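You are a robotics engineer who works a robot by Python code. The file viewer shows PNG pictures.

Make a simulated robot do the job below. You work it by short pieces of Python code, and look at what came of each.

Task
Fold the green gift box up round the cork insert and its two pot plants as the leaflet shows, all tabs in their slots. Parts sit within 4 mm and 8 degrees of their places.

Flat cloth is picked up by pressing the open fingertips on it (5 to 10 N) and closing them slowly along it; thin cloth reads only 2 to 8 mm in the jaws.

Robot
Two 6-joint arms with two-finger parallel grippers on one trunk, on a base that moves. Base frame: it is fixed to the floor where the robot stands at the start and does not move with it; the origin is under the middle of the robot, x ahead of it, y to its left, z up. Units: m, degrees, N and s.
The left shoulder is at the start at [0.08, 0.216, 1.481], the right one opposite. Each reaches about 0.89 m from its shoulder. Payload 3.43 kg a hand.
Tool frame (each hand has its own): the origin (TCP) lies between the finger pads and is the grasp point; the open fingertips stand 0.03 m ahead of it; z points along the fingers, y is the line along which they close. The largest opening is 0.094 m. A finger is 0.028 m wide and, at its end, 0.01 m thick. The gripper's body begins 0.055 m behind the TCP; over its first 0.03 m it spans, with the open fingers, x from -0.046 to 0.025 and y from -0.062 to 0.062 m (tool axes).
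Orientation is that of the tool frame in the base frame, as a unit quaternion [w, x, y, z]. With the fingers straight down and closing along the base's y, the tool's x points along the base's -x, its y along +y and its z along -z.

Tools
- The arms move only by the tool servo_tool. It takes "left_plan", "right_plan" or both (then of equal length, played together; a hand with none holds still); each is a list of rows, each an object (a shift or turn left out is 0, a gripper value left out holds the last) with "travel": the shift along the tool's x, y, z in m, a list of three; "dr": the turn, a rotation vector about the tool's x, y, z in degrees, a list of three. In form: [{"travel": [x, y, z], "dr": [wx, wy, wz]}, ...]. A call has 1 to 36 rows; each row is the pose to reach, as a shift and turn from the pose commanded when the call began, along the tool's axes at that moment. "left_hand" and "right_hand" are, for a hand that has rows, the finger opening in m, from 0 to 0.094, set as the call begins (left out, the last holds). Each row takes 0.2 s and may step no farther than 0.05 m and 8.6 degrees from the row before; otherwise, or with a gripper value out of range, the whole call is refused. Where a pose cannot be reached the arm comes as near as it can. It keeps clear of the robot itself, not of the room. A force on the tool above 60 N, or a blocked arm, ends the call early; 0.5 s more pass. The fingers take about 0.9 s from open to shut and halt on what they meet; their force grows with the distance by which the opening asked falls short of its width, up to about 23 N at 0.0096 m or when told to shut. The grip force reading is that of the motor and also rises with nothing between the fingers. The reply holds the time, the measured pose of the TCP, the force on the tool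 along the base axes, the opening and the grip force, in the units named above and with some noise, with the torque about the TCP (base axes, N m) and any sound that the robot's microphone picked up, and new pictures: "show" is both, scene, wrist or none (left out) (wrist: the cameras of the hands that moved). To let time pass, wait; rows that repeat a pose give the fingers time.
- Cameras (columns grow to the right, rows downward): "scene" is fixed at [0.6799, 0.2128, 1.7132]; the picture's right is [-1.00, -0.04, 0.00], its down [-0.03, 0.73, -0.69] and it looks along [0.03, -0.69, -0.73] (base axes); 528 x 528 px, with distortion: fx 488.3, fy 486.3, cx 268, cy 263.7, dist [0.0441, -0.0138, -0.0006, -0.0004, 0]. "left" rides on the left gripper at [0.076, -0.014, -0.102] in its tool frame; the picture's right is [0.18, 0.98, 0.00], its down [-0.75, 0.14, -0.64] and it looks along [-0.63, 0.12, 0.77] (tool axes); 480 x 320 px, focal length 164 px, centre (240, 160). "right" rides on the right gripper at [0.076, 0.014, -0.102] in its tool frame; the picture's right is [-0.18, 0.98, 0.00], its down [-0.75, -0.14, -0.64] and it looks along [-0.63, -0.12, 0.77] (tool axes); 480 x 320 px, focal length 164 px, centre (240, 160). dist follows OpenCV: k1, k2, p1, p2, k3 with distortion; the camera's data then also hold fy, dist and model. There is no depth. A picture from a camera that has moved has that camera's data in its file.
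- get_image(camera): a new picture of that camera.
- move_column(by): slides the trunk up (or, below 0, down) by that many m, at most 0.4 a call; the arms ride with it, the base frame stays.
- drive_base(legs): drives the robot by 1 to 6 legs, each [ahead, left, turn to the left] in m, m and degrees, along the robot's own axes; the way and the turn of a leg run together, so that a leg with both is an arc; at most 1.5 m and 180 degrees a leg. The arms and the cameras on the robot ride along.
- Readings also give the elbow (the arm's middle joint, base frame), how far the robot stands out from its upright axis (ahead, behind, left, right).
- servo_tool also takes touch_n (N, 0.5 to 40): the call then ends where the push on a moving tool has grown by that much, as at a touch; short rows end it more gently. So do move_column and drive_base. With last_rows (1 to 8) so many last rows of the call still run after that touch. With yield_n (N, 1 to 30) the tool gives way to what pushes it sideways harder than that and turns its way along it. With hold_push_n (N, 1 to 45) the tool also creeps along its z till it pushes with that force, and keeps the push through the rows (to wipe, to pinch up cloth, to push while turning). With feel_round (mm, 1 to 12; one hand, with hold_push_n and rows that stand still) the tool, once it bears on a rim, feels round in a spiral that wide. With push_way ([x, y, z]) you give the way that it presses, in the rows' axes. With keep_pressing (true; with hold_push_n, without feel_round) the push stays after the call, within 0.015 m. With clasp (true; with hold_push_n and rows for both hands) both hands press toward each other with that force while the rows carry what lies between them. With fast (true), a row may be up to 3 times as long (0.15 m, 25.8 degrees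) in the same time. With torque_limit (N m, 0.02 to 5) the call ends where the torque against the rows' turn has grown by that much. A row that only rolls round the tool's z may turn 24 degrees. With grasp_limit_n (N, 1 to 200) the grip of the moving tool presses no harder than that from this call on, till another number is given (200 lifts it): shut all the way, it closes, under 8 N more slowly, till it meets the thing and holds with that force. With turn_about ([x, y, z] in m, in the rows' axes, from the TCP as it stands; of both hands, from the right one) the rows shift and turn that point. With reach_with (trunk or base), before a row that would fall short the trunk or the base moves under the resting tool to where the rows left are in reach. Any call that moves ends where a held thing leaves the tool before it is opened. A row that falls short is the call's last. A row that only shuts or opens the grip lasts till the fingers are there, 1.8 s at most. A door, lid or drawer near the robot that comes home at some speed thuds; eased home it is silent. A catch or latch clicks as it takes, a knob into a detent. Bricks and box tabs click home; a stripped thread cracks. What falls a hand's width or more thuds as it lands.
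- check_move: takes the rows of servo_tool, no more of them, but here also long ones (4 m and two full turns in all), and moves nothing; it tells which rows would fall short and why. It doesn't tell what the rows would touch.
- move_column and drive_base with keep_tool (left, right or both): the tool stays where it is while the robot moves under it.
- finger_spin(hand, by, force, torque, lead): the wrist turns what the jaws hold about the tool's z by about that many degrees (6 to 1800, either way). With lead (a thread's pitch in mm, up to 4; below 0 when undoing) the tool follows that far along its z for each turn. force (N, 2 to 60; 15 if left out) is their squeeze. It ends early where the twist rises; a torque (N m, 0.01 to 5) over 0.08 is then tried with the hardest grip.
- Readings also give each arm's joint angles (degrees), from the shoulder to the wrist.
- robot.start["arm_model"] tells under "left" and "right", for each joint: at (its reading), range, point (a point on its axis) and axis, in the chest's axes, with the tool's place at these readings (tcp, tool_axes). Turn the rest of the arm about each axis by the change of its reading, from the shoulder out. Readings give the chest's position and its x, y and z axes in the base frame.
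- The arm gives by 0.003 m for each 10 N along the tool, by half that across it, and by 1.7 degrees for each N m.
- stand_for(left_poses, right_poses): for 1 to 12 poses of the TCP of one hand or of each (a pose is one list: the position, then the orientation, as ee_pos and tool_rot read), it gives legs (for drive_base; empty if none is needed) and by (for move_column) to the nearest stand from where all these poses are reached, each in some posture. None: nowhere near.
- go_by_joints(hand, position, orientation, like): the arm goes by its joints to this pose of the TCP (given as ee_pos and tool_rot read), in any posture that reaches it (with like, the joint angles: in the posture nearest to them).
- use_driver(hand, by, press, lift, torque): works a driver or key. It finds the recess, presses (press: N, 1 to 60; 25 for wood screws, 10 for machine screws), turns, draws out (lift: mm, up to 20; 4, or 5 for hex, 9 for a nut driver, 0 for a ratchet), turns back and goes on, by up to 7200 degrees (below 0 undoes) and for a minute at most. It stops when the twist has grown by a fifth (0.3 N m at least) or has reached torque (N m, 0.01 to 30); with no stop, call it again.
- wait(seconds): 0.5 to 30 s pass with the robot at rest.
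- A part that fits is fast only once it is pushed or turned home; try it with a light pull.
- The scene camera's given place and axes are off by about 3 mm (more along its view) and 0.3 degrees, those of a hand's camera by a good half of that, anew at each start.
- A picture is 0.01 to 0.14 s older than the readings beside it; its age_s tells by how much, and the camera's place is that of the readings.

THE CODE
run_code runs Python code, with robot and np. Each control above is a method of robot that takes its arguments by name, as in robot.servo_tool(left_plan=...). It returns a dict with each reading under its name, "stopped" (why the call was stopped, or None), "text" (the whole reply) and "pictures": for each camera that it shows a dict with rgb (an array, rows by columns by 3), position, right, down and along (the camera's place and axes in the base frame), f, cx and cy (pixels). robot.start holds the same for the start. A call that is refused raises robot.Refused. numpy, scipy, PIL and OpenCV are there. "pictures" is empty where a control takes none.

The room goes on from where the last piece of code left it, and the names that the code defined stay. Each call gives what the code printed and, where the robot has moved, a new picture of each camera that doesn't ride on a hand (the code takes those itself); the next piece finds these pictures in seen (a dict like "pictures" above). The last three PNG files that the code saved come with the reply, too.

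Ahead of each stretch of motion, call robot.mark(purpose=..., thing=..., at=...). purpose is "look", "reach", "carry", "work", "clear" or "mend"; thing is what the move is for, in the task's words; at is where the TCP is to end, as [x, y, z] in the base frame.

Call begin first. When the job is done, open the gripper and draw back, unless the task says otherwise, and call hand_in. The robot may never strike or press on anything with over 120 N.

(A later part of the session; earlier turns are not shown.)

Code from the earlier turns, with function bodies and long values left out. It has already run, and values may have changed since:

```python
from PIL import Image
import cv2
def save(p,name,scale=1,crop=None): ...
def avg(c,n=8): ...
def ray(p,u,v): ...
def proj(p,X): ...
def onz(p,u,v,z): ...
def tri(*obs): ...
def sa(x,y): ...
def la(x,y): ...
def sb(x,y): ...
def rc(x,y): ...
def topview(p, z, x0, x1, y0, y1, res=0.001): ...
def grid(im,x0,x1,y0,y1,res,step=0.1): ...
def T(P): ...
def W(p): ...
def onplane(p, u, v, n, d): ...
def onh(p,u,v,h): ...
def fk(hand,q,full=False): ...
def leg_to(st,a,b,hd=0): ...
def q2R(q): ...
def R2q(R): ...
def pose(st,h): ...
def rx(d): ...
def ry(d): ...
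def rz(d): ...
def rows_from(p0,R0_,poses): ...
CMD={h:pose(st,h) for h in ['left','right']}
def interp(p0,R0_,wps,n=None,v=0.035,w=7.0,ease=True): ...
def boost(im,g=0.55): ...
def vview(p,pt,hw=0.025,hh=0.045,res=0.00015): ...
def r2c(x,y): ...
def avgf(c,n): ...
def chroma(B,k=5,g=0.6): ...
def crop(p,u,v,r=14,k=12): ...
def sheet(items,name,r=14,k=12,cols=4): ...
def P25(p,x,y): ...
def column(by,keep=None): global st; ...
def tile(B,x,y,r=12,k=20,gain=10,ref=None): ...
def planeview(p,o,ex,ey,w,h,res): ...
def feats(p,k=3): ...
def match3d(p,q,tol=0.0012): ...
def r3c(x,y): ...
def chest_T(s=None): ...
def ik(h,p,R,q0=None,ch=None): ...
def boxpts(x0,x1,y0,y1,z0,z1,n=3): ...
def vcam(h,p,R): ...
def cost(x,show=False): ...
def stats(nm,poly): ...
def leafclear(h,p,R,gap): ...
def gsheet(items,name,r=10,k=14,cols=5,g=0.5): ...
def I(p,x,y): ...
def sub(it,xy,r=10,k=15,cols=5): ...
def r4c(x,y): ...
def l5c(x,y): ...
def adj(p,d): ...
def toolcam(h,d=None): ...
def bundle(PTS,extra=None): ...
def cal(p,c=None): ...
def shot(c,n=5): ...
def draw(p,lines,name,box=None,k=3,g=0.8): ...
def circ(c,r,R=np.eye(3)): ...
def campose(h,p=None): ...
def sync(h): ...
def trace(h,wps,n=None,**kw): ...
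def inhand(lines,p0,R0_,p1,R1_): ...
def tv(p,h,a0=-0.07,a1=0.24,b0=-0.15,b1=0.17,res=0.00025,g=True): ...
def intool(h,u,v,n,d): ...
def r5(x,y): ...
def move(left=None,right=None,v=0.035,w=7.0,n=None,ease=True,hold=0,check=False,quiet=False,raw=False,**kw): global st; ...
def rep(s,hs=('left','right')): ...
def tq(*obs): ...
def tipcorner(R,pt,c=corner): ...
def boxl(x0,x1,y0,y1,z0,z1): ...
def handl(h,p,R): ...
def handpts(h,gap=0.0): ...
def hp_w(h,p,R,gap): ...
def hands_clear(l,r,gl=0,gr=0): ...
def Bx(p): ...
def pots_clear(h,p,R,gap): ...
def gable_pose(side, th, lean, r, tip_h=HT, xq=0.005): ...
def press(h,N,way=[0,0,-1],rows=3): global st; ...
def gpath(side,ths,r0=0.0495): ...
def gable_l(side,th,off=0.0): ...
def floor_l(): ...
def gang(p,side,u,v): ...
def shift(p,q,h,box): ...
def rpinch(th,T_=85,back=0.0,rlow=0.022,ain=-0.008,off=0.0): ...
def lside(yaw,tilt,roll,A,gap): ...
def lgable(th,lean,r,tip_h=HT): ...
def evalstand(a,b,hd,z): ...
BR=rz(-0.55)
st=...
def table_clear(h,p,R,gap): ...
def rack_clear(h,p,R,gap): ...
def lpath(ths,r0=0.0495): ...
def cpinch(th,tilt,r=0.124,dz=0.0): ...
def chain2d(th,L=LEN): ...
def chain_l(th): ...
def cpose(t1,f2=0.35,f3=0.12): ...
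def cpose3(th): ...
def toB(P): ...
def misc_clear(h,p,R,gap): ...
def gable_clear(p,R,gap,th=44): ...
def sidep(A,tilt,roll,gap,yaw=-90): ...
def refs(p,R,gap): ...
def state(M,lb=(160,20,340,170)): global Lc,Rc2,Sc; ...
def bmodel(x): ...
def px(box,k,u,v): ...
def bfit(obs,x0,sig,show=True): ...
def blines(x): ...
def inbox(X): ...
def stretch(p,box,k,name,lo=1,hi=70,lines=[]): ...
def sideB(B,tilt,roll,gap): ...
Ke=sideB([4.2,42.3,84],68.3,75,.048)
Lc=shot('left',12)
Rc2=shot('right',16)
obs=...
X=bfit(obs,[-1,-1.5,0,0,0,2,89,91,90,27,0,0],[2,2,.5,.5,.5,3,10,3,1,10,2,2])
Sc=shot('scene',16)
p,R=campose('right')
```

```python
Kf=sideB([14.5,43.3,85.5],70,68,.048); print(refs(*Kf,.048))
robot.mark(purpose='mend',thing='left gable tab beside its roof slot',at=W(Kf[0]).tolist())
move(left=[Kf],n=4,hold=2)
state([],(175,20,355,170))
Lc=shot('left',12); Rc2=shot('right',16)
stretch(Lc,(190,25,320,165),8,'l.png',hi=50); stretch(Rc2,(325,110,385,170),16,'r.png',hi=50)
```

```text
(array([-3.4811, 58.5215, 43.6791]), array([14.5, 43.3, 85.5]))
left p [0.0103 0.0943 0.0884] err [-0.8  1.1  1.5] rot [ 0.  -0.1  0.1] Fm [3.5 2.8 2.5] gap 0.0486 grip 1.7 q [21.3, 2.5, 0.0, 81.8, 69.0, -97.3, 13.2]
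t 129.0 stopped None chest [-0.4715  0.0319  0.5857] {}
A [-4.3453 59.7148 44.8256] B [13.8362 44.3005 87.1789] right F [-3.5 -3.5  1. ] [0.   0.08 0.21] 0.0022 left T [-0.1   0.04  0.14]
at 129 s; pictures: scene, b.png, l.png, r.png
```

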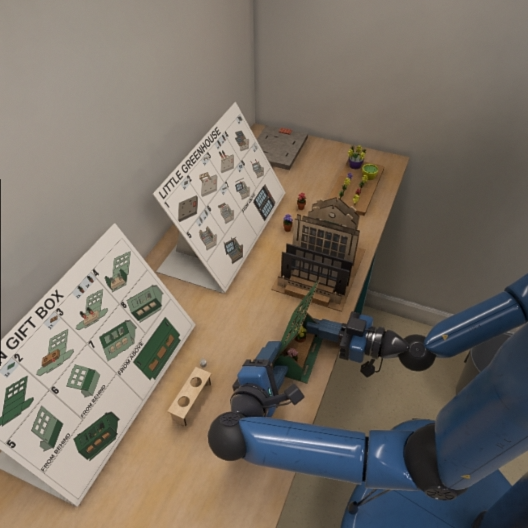

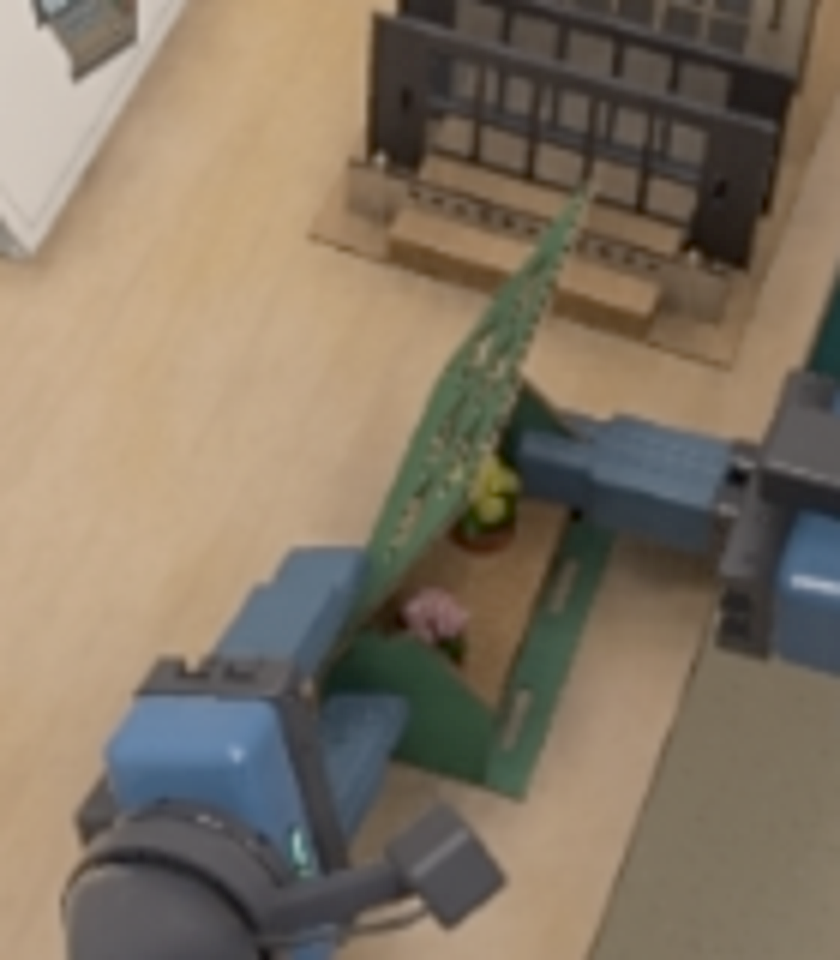

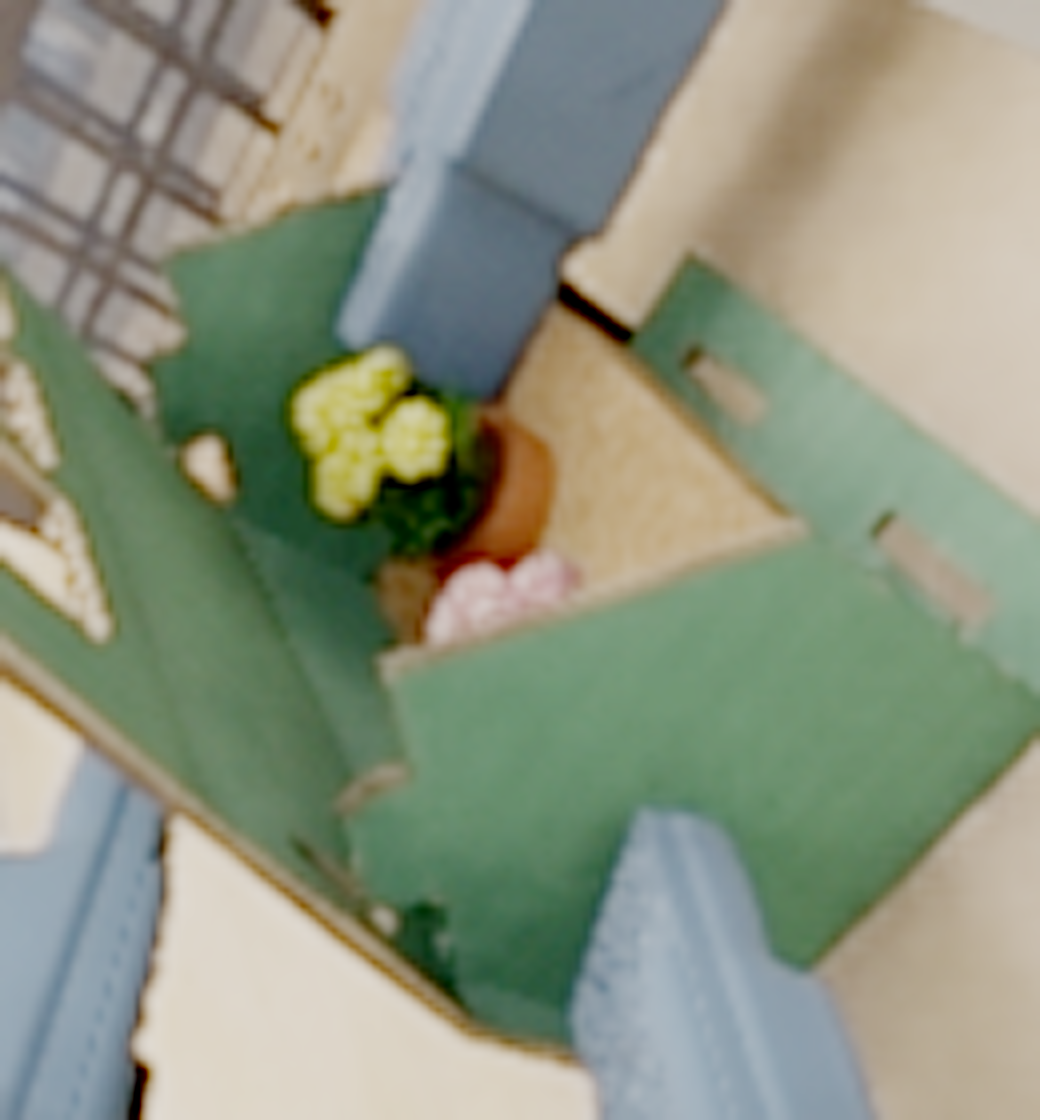

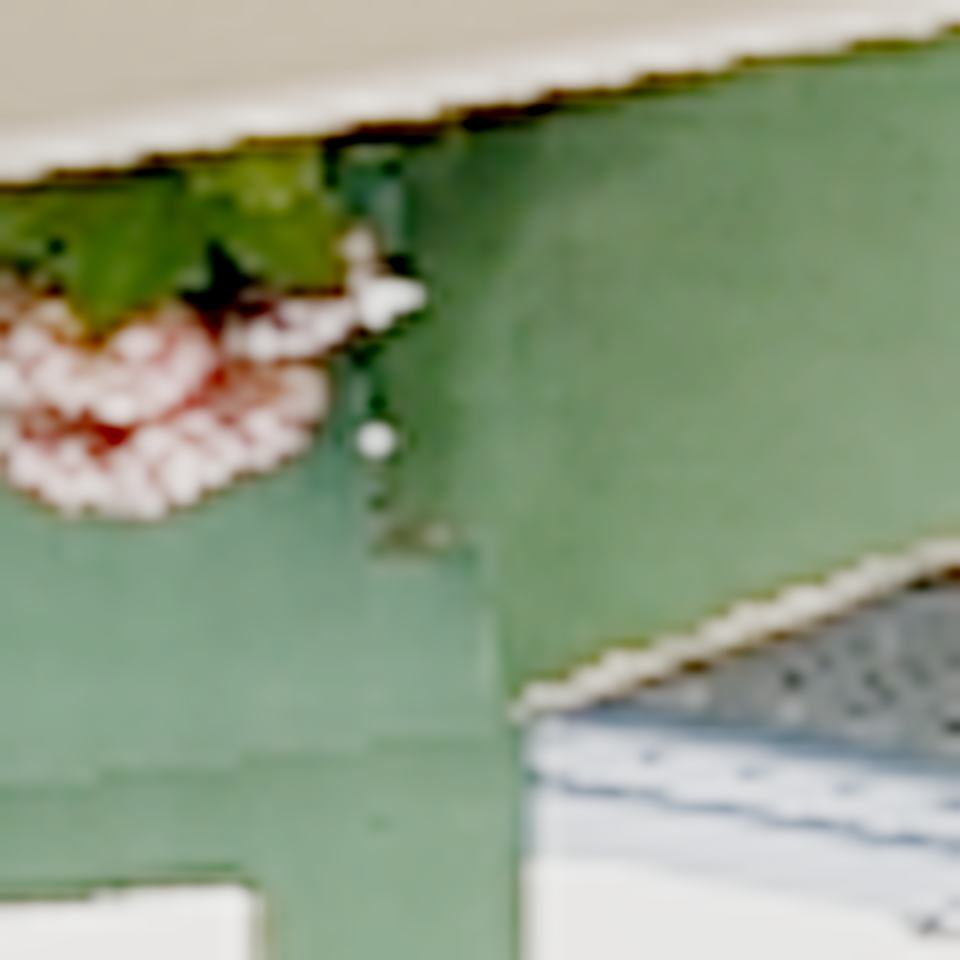

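```python
def snd(): 
    print('extra:',[l for l in st['text'].split('\n') if l.split(':')[0] not in robot.start and 'mean force' not in l and 'joints allow' not in l])
def look2():
    global Lc,Rc2
    state([],(175,20,355,170))
    Lc=shot('left',12); Rc2=shot('right',16)
    stretch(Lc,(170,25,320,175),7,'l.png',hi=50); stretch(Rc2,(325,110,395,180),14,'r.png',hi=50)
Kg=sideB([4.5,43.5,82.5],70,72,.048); print(refs(*Kg,.048))
robot.mark(purpose='work',thing='rear roof of the green gift box',at=W(Kg[0]).tolist())
move(left=[Kg],n=4,hold=2); snd(); look2()
```

```text
(array([-10.3328,  59.1135,  39.6024]), array([ 4.5, 43.5, 82.5]))
left p [0.0064 0.0953 0.0876] err [3.4 1.9 3.3] rot [-0.5  0.1  0.6] Fm [7.8 5.3 4.3] gap 0.0488 grip 2.9 q [21.8, 1.5, 0.0, 82.6, 69.4, -97.2, 9.3]
t 130.3 stopped None chest [-0.4714  0.0322  0.5857] {}
extra: []
A [-6.8427 60.7399 42.8075] B [ 8.4915 45.3915 86.5193] right F [-6.8 -4.5  0.1] [-0.12 -0.12  0.52] 0.0034 left T [-0.19  0.15  0.27]
at 130 s; pictures: scene, b.png, l.png, r.png
```

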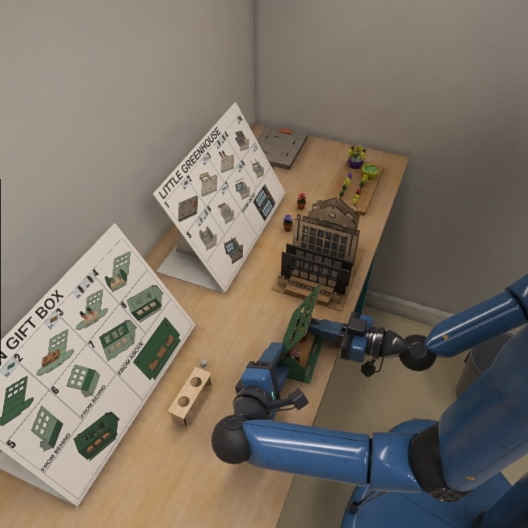

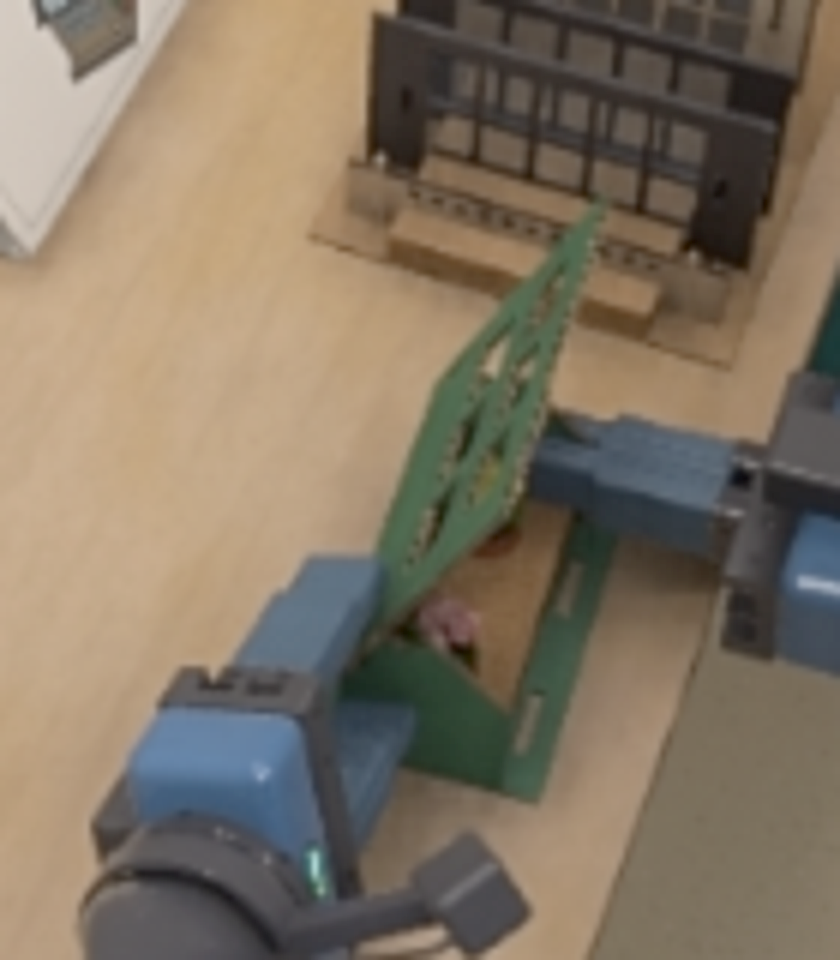

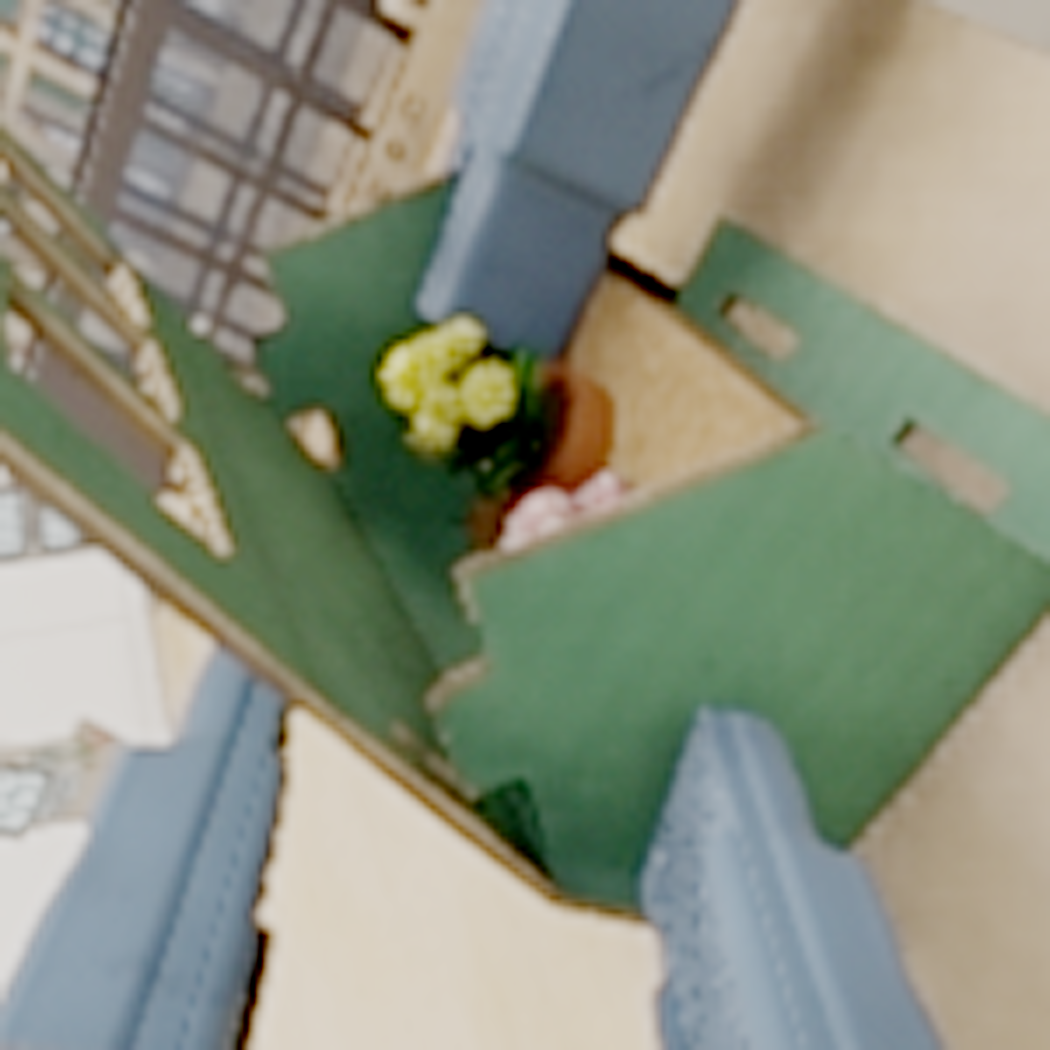

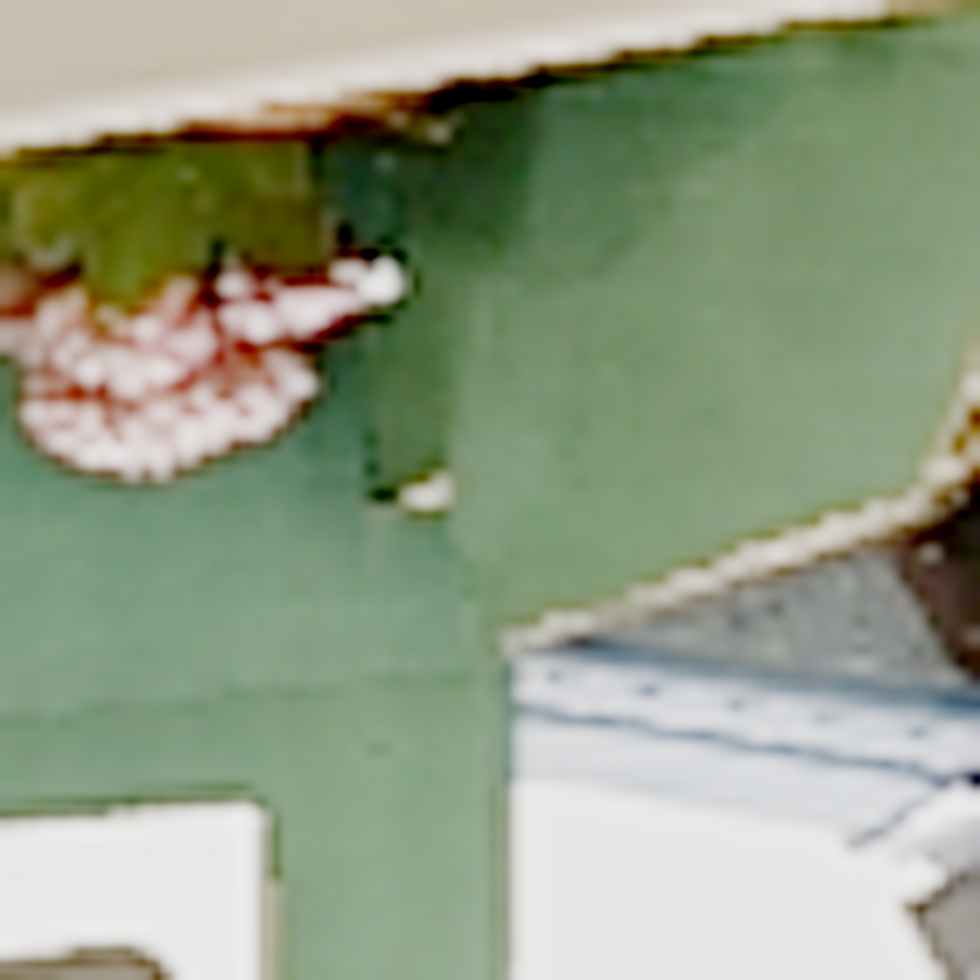

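```python
Lc=shot('left',30); Rc2=shot('right',30)
stretch(Lc,(210,110,260,160),20,'l.png',hi=60); stretch(Lc,(190,50,240,100),20,'b.png',hi=50); stretch(Rc2,(335,115,385,165),20,'r.png',hi=50)
print(toB(T(Lc['position'])),toB(T(Rc2['position'])))
p,R=campose('right'); print(toB(p),np.round(BR.T@R,3))
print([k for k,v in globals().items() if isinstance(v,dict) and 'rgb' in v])
```

```text
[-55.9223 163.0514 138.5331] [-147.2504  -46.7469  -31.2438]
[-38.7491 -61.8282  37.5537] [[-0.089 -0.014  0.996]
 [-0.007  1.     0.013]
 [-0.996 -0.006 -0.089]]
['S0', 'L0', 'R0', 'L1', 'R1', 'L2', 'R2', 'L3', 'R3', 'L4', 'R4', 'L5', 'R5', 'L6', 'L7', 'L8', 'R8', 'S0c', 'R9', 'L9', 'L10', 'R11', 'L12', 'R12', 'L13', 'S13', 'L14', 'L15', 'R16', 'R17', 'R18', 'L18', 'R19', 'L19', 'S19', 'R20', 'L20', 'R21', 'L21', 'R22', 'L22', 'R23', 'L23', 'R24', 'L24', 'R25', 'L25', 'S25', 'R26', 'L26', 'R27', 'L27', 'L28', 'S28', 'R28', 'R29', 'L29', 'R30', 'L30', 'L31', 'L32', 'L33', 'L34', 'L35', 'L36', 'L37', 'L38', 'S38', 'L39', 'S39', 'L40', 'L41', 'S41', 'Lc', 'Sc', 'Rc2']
at 130 s; pictures: l.png, b.png, r.png
```

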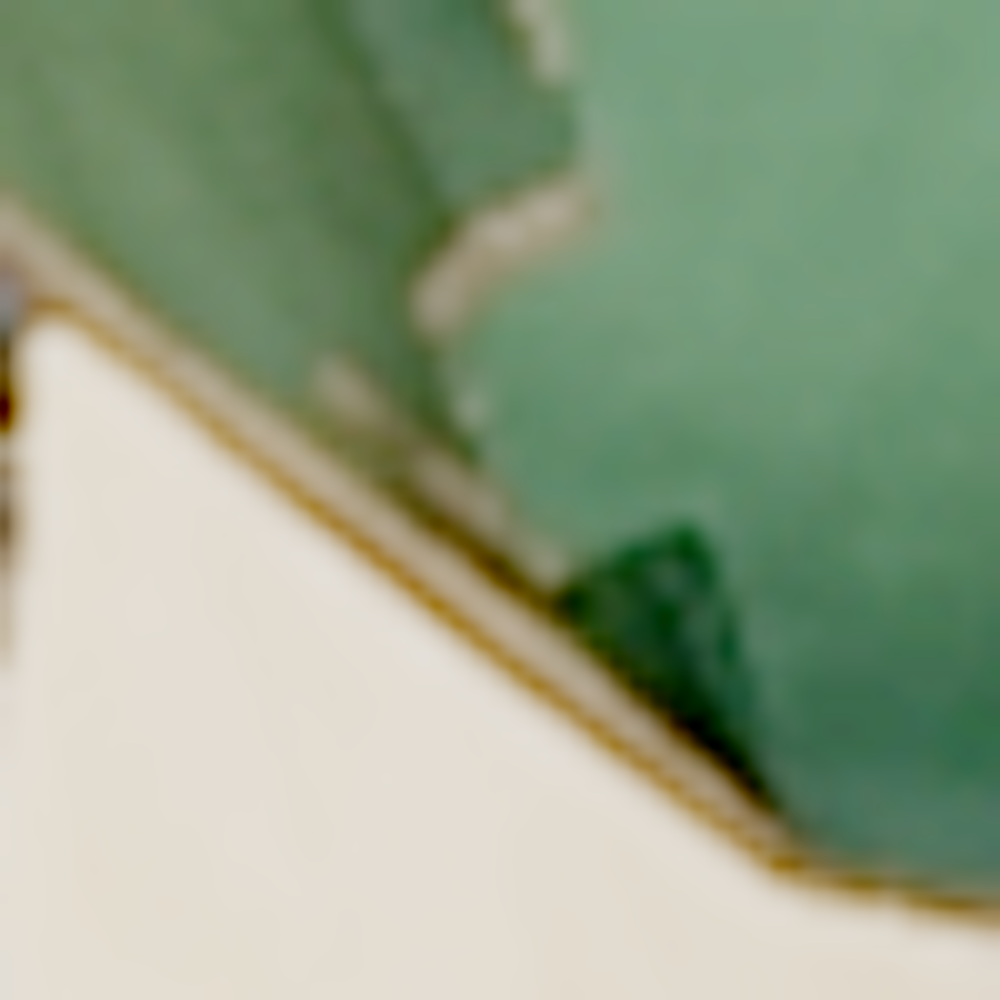

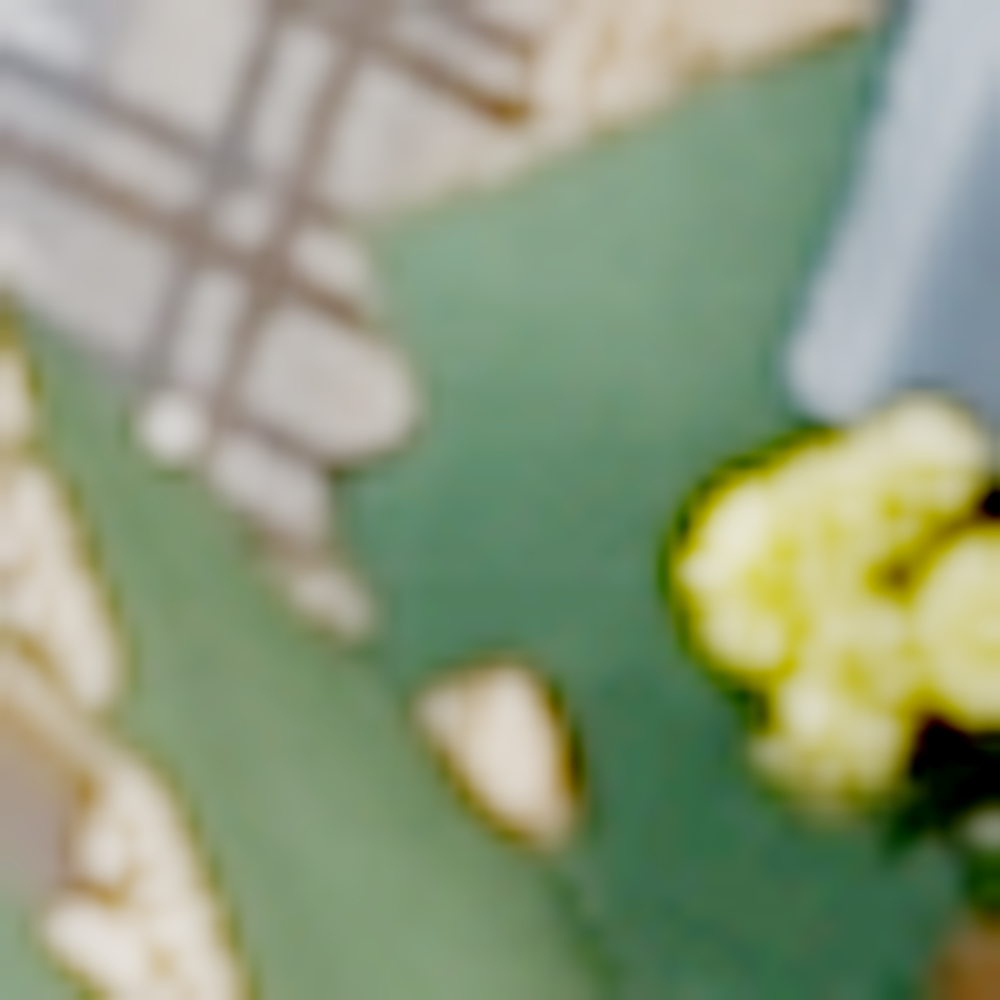

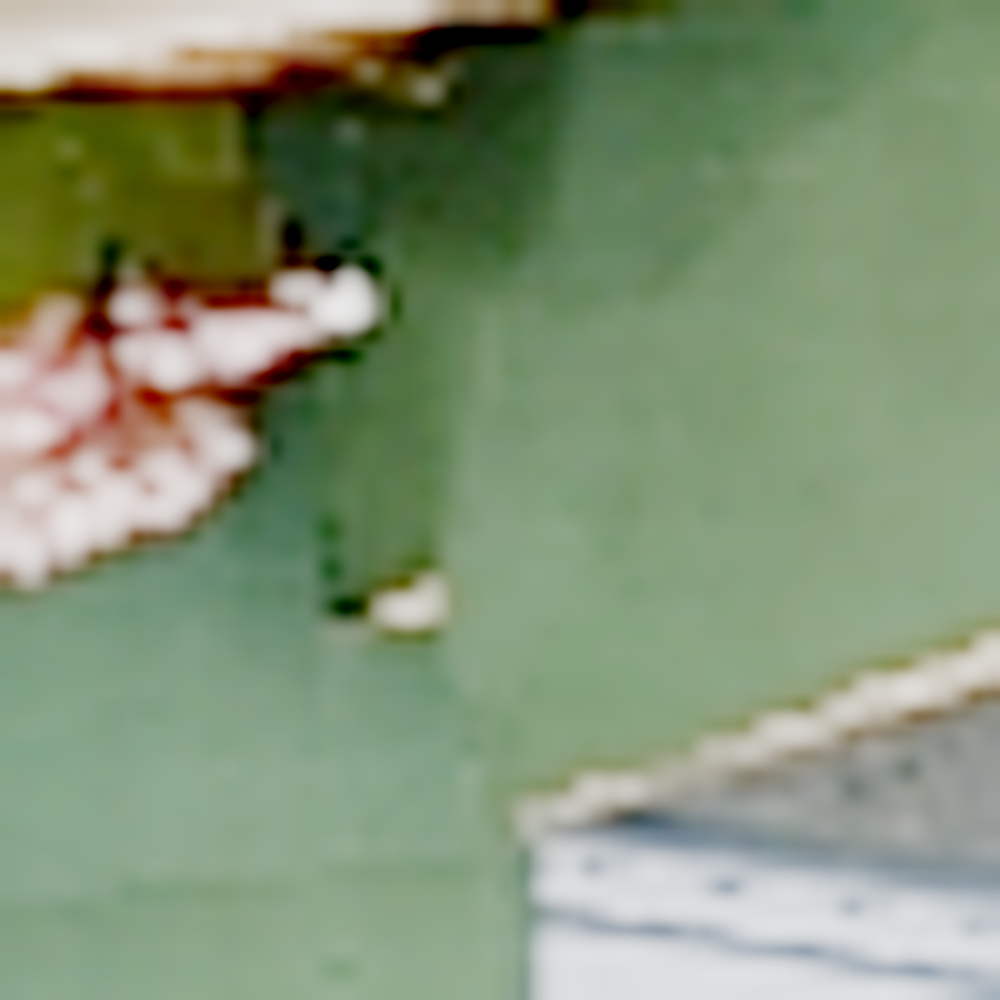

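```python
def about(pose,piv,Rr): return piv+Rr@(pose[0]-piv),Rr@pose[1]
Kh=sideB([15,43.9,85.5],68.2,68,.048); print(refs(*Kh,.048))
Rh=about(CMD['right'],Bx([0,-0.061,0.017]),BR@rx(0.6)@BR.T)
print(toB(Rh[0]),toB(CMD['right'][0]))
robot.mark(purpose='mend',thing='gable tabs beside their roof slots',at=W(Kh[0]).tolist())
move(left=[Kh],right=[Rh],n=4,hold=2); snd(); look2()
p,R=campose('right'); print(toB(p),np.round(BR.T@R,3))
```

```text
(array([-2.9811, 60.4277, 44.1779]), array([15. , 43.9, 85.5]))
[-36.6657 -60.9431  38.0141] [-36.6657 -60.545   38.0114]
left p [0.011  0.0942 0.0894] err [-0.5 -0.1  1.3] rot [-0.  -0.   0.1] Fm [3.5 2.2 1. ] gap 0.0482 grip 1.4 q [20.9, 2.2, 0.0, 83.6, 67.4, -97.1, 14.4]
right p [-0.0471 -0.0492  0.0551] err [-1.6 -1.1  0.1] rot [-0.1  0.5  0.4] Fm [-3.5 -2.2 -0.3] gap 0.0021 grip 23.0 q [-50.3, -12.8, 0.0, 81.5, -107.5, -40.6, 117.4]
t 131.6 stopped None chest [-0.4712  0.0319  0.5857] {}
extra: []
A [-3.4871 60.2791 45.3731] B [14.5895 43.742  86.8822] right F [-3.5 -2.2 -0.3] [-0.05 -0.05  0.22] 0.0021 left T [-0.09  0.06  0.12]
[-38.2728 -62.0691  38.1394] [[-0.096 -0.007  0.995]
 [ 0.007  1.     0.008]
 [-0.995  0.008 -0.096]]
at 132 s; pictures: scene, b.png, l.png, r.png
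```

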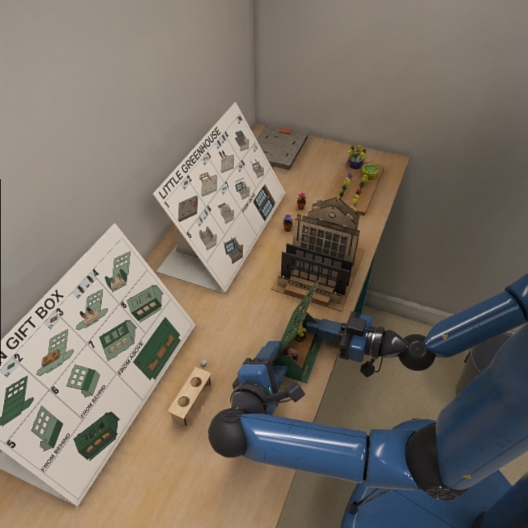

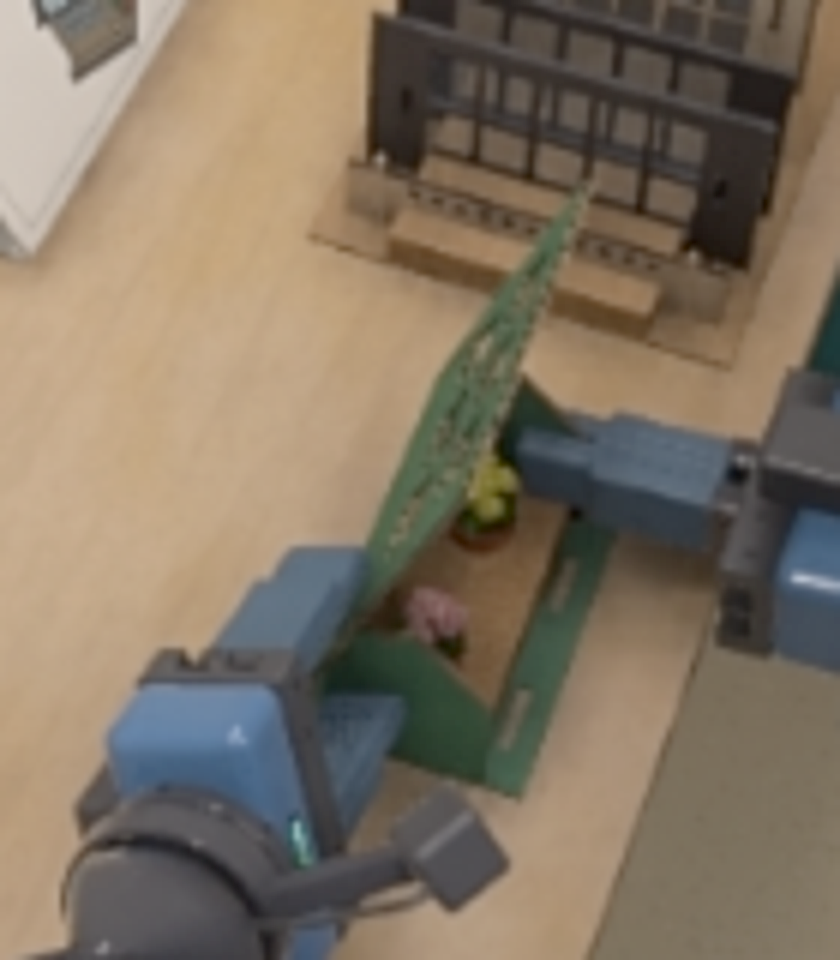

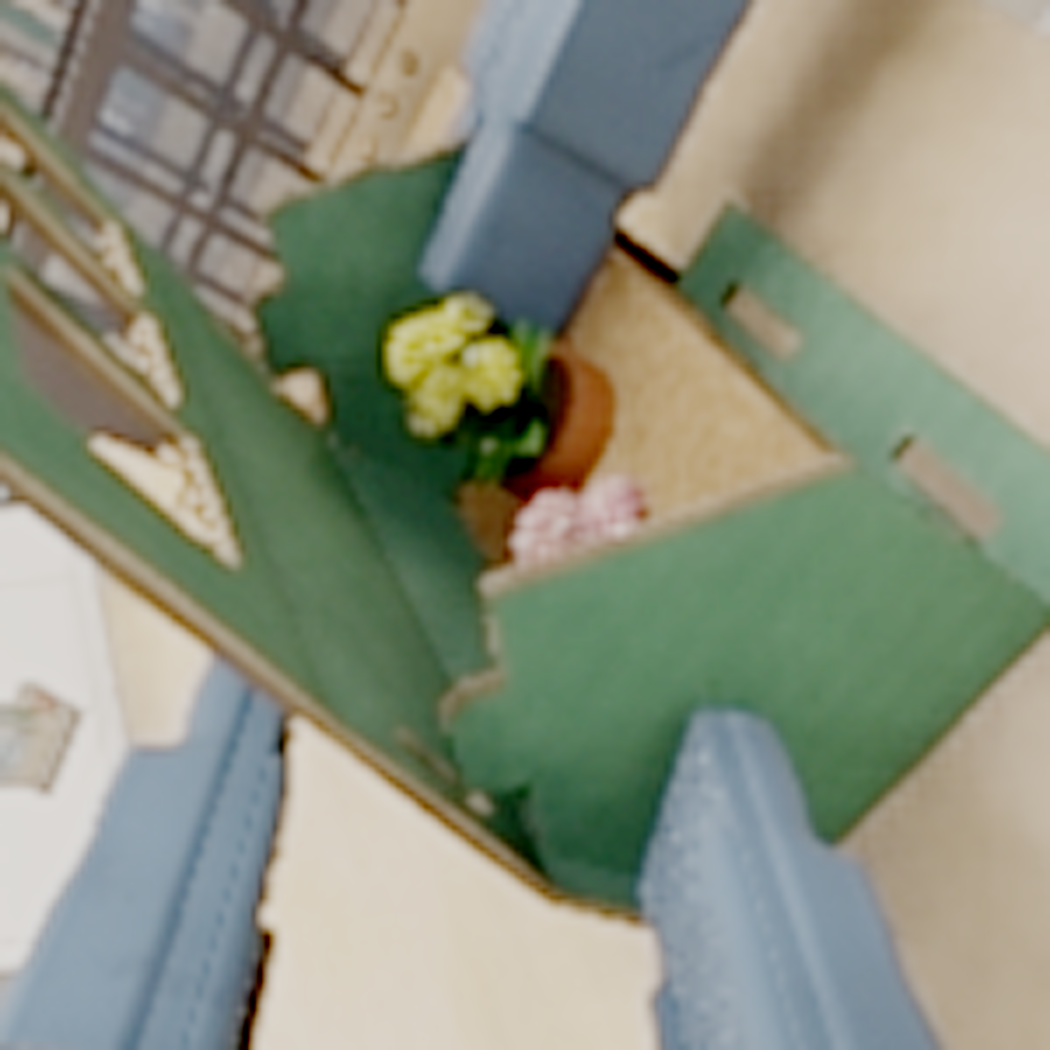

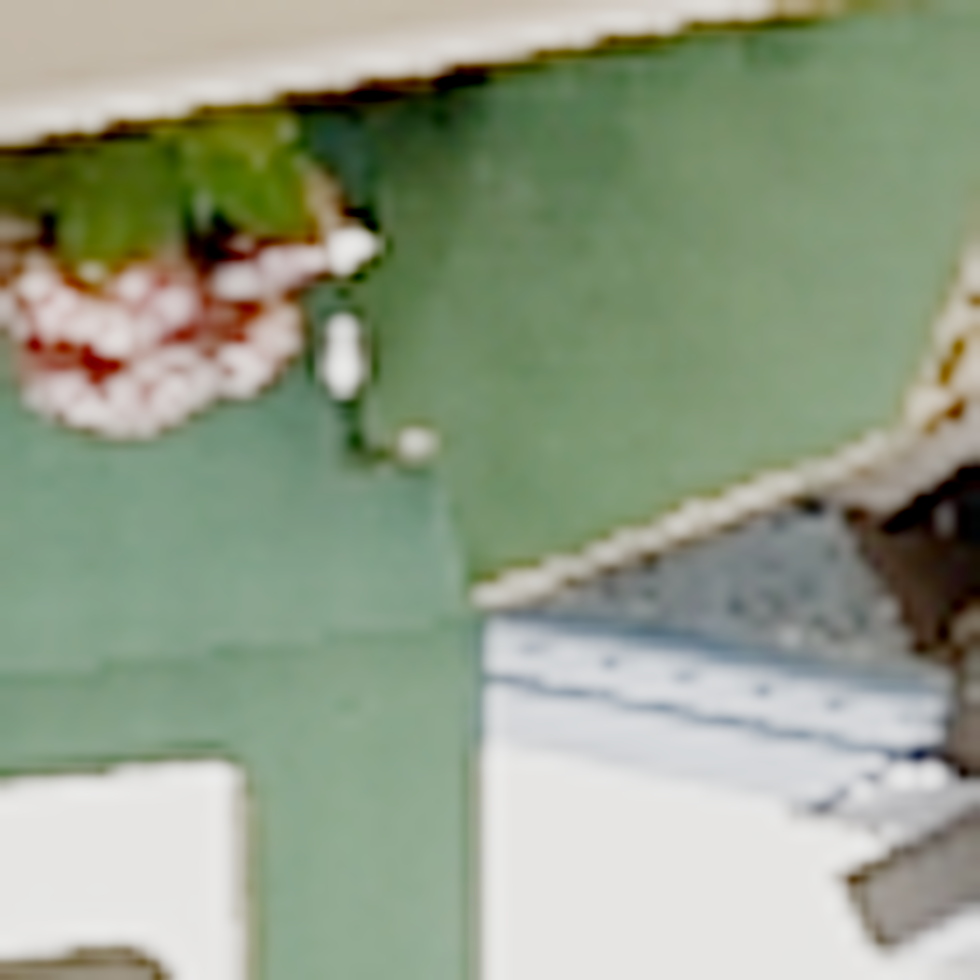

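```python
Ki=sideB([15,44.8,85],67.1,68,.048); Kj=sideB([11.5,45,82.5],67.3,68.5,.048); print(refs(*Ki,.048),refs(*Kj,.048))
robot.mark(purpose='work',thing='rear roof of the green gift box',at=W(Kj[0]).tolist())
move(left=[Ki,Ki]+interp(*Ki,[Kj],2),raw=True,hold=2); snd(); look2()
```

```text
(array([-2.9811, 62.1179, 44.0028]), array([15. , 44.8, 85. ])) (array([-6.0921, 62.2346, 41.2994]), array([11.5, 45. , 82.5]))
left p [0.0097 0.0961 0.0897] err [1.4 0.5 4. ] rot [-0.5  0.   0.6] Fm [ 5.3 -0.   6.1] gap 0.0491 grip 3.5 q [21.2, 1.9, 0.0, 84.1, 66.9, -97.0, 14.3]
t 132.9 stopped None chest [-0.4713  0.0318  0.5857] {}
extra: []
A [-4.7221 62.4519 44.9962] B [13.4592 45.3457 87.2765] right F [-3.8 -0.4 -0.4] [-0.01  0.01  0.27] 0.0021 left T [-0.23  0.1   0.18]
at 133 s; pictures: scene, b.png, l.png, r.png
```

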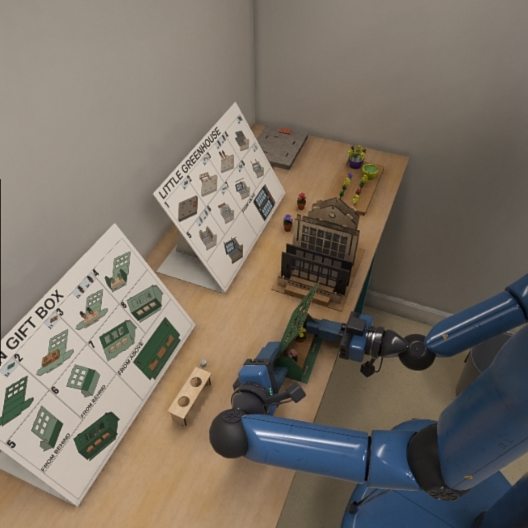

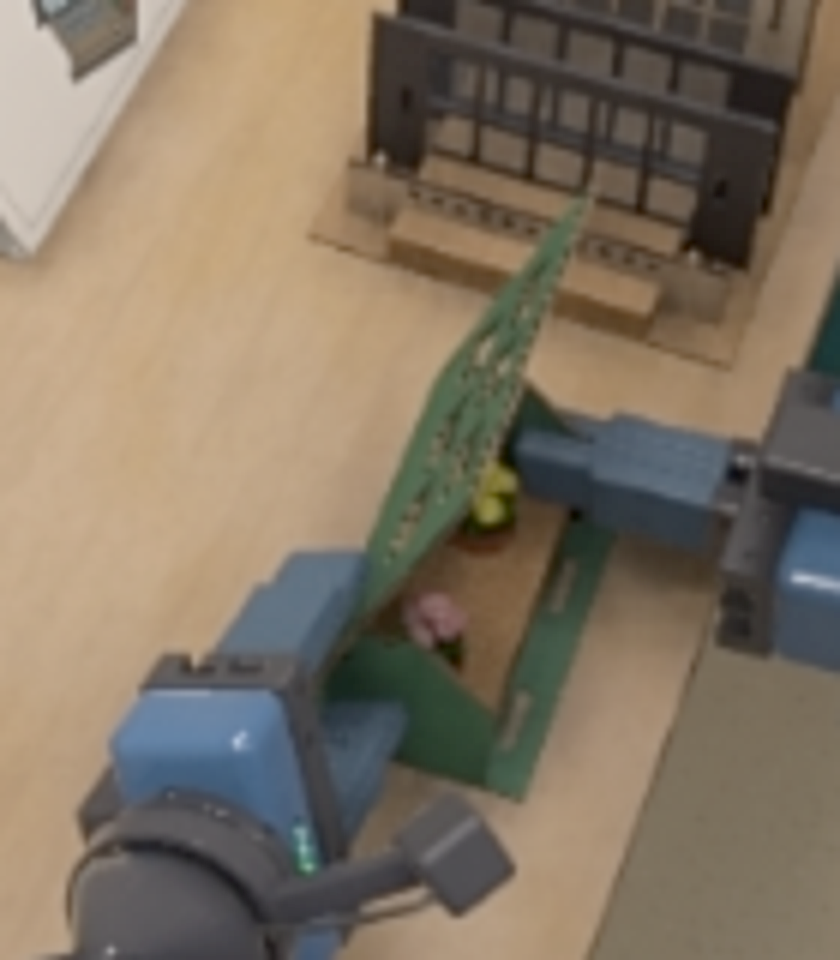

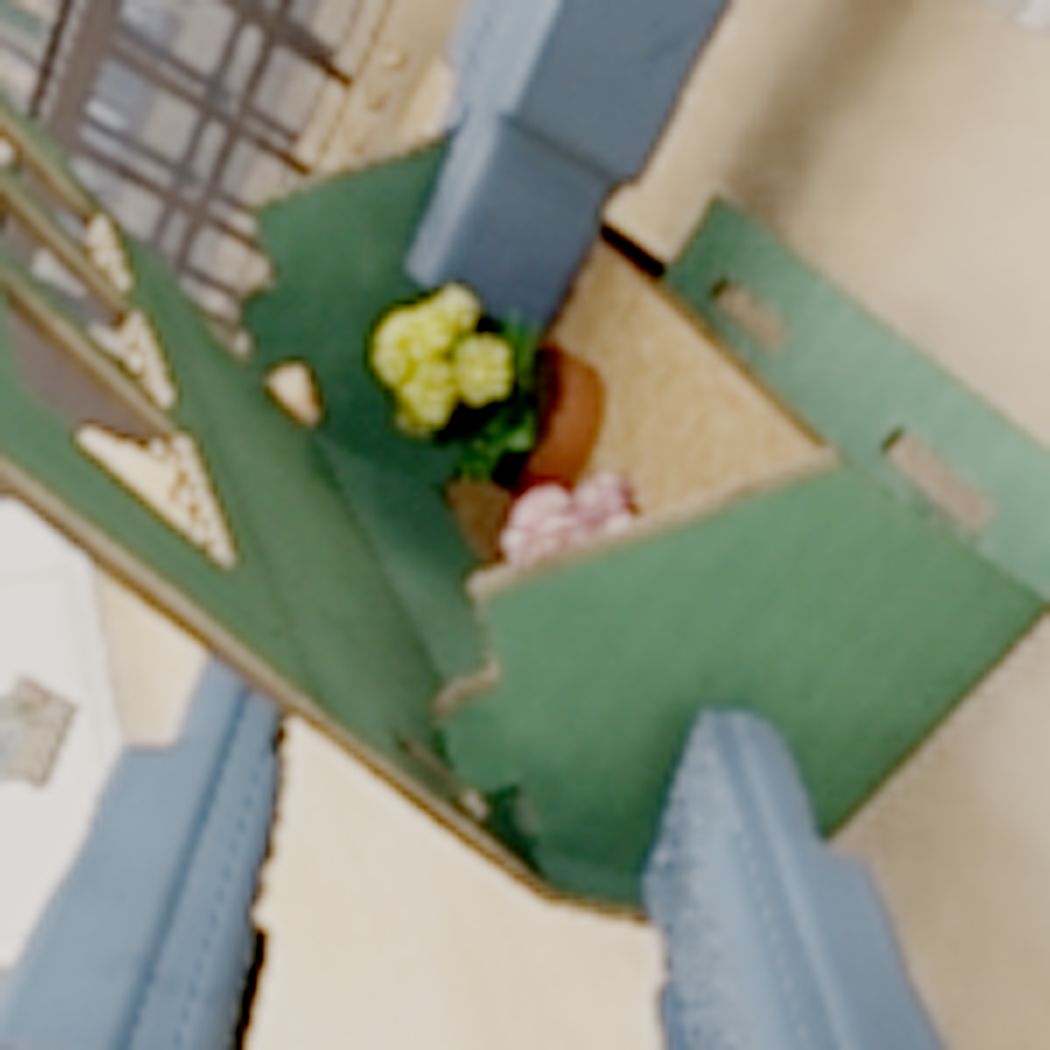

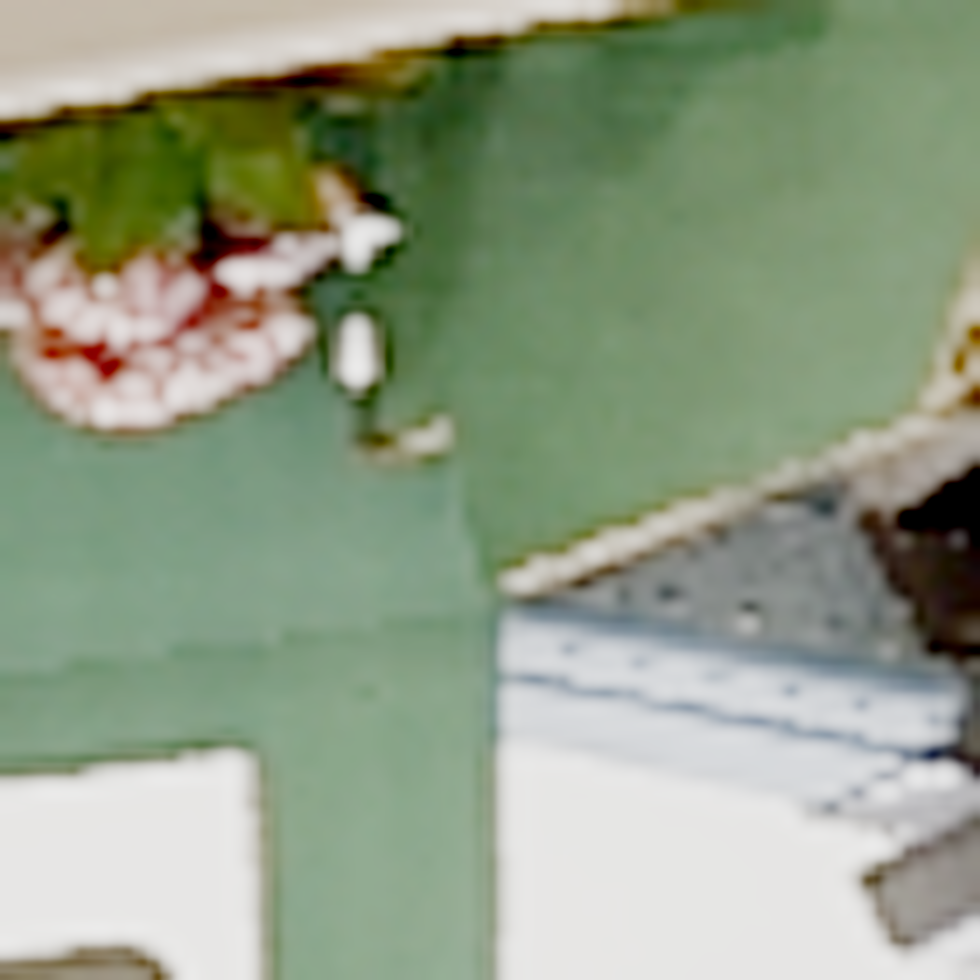

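```python
Kk=sideB([22.5,44.9,86.5],68,67,.048); Kl=sideB([17,44.9,84.5],68.1,68,.048); print(refs(*Kk,.048),refs(*Kl,.048))
robot.mark(purpose='mend',thing='left gable tab beside its roof slot',at=W(Kl[0]).tolist())
move(left=interp(*CMD['left'],[Kk],3)+[Kk,Kk]+interp(*Kk,[Kl],3),raw=True,hold=2); snd(); look2()
```

```text
(array([ 3.7449, 61.4517, 45.5331]), array([22.5, 44.9, 86.5])) (array([-0.9811, 61.4998, 43.2068]), array([17. , 44.9, 84.5]))
left p [0.0139 0.0955 0.0887] err [0.4 0.2 1.6] rot [-0.1  0.2  0.1] Fm [3.4 1.4 1.1] gap 0.0482 grip 1.5 q [21.1, 2.6, 0.0, 82.9, 67.3, -97.1, 14.4]
t 135.0 stopped None chest [-0.4712  0.032   0.5857] {}
extra: []
A [-0.7285 61.6391 44.8018] B [17.5271 45.0634 86.217 ] right F [-3.2 -0.9  0.2] [0.02 0.01 0.23] 0.0018 left T [-0.06  0.04  0.09]
at 135 s; pictures: scene, b.png, l.png, r.png
```

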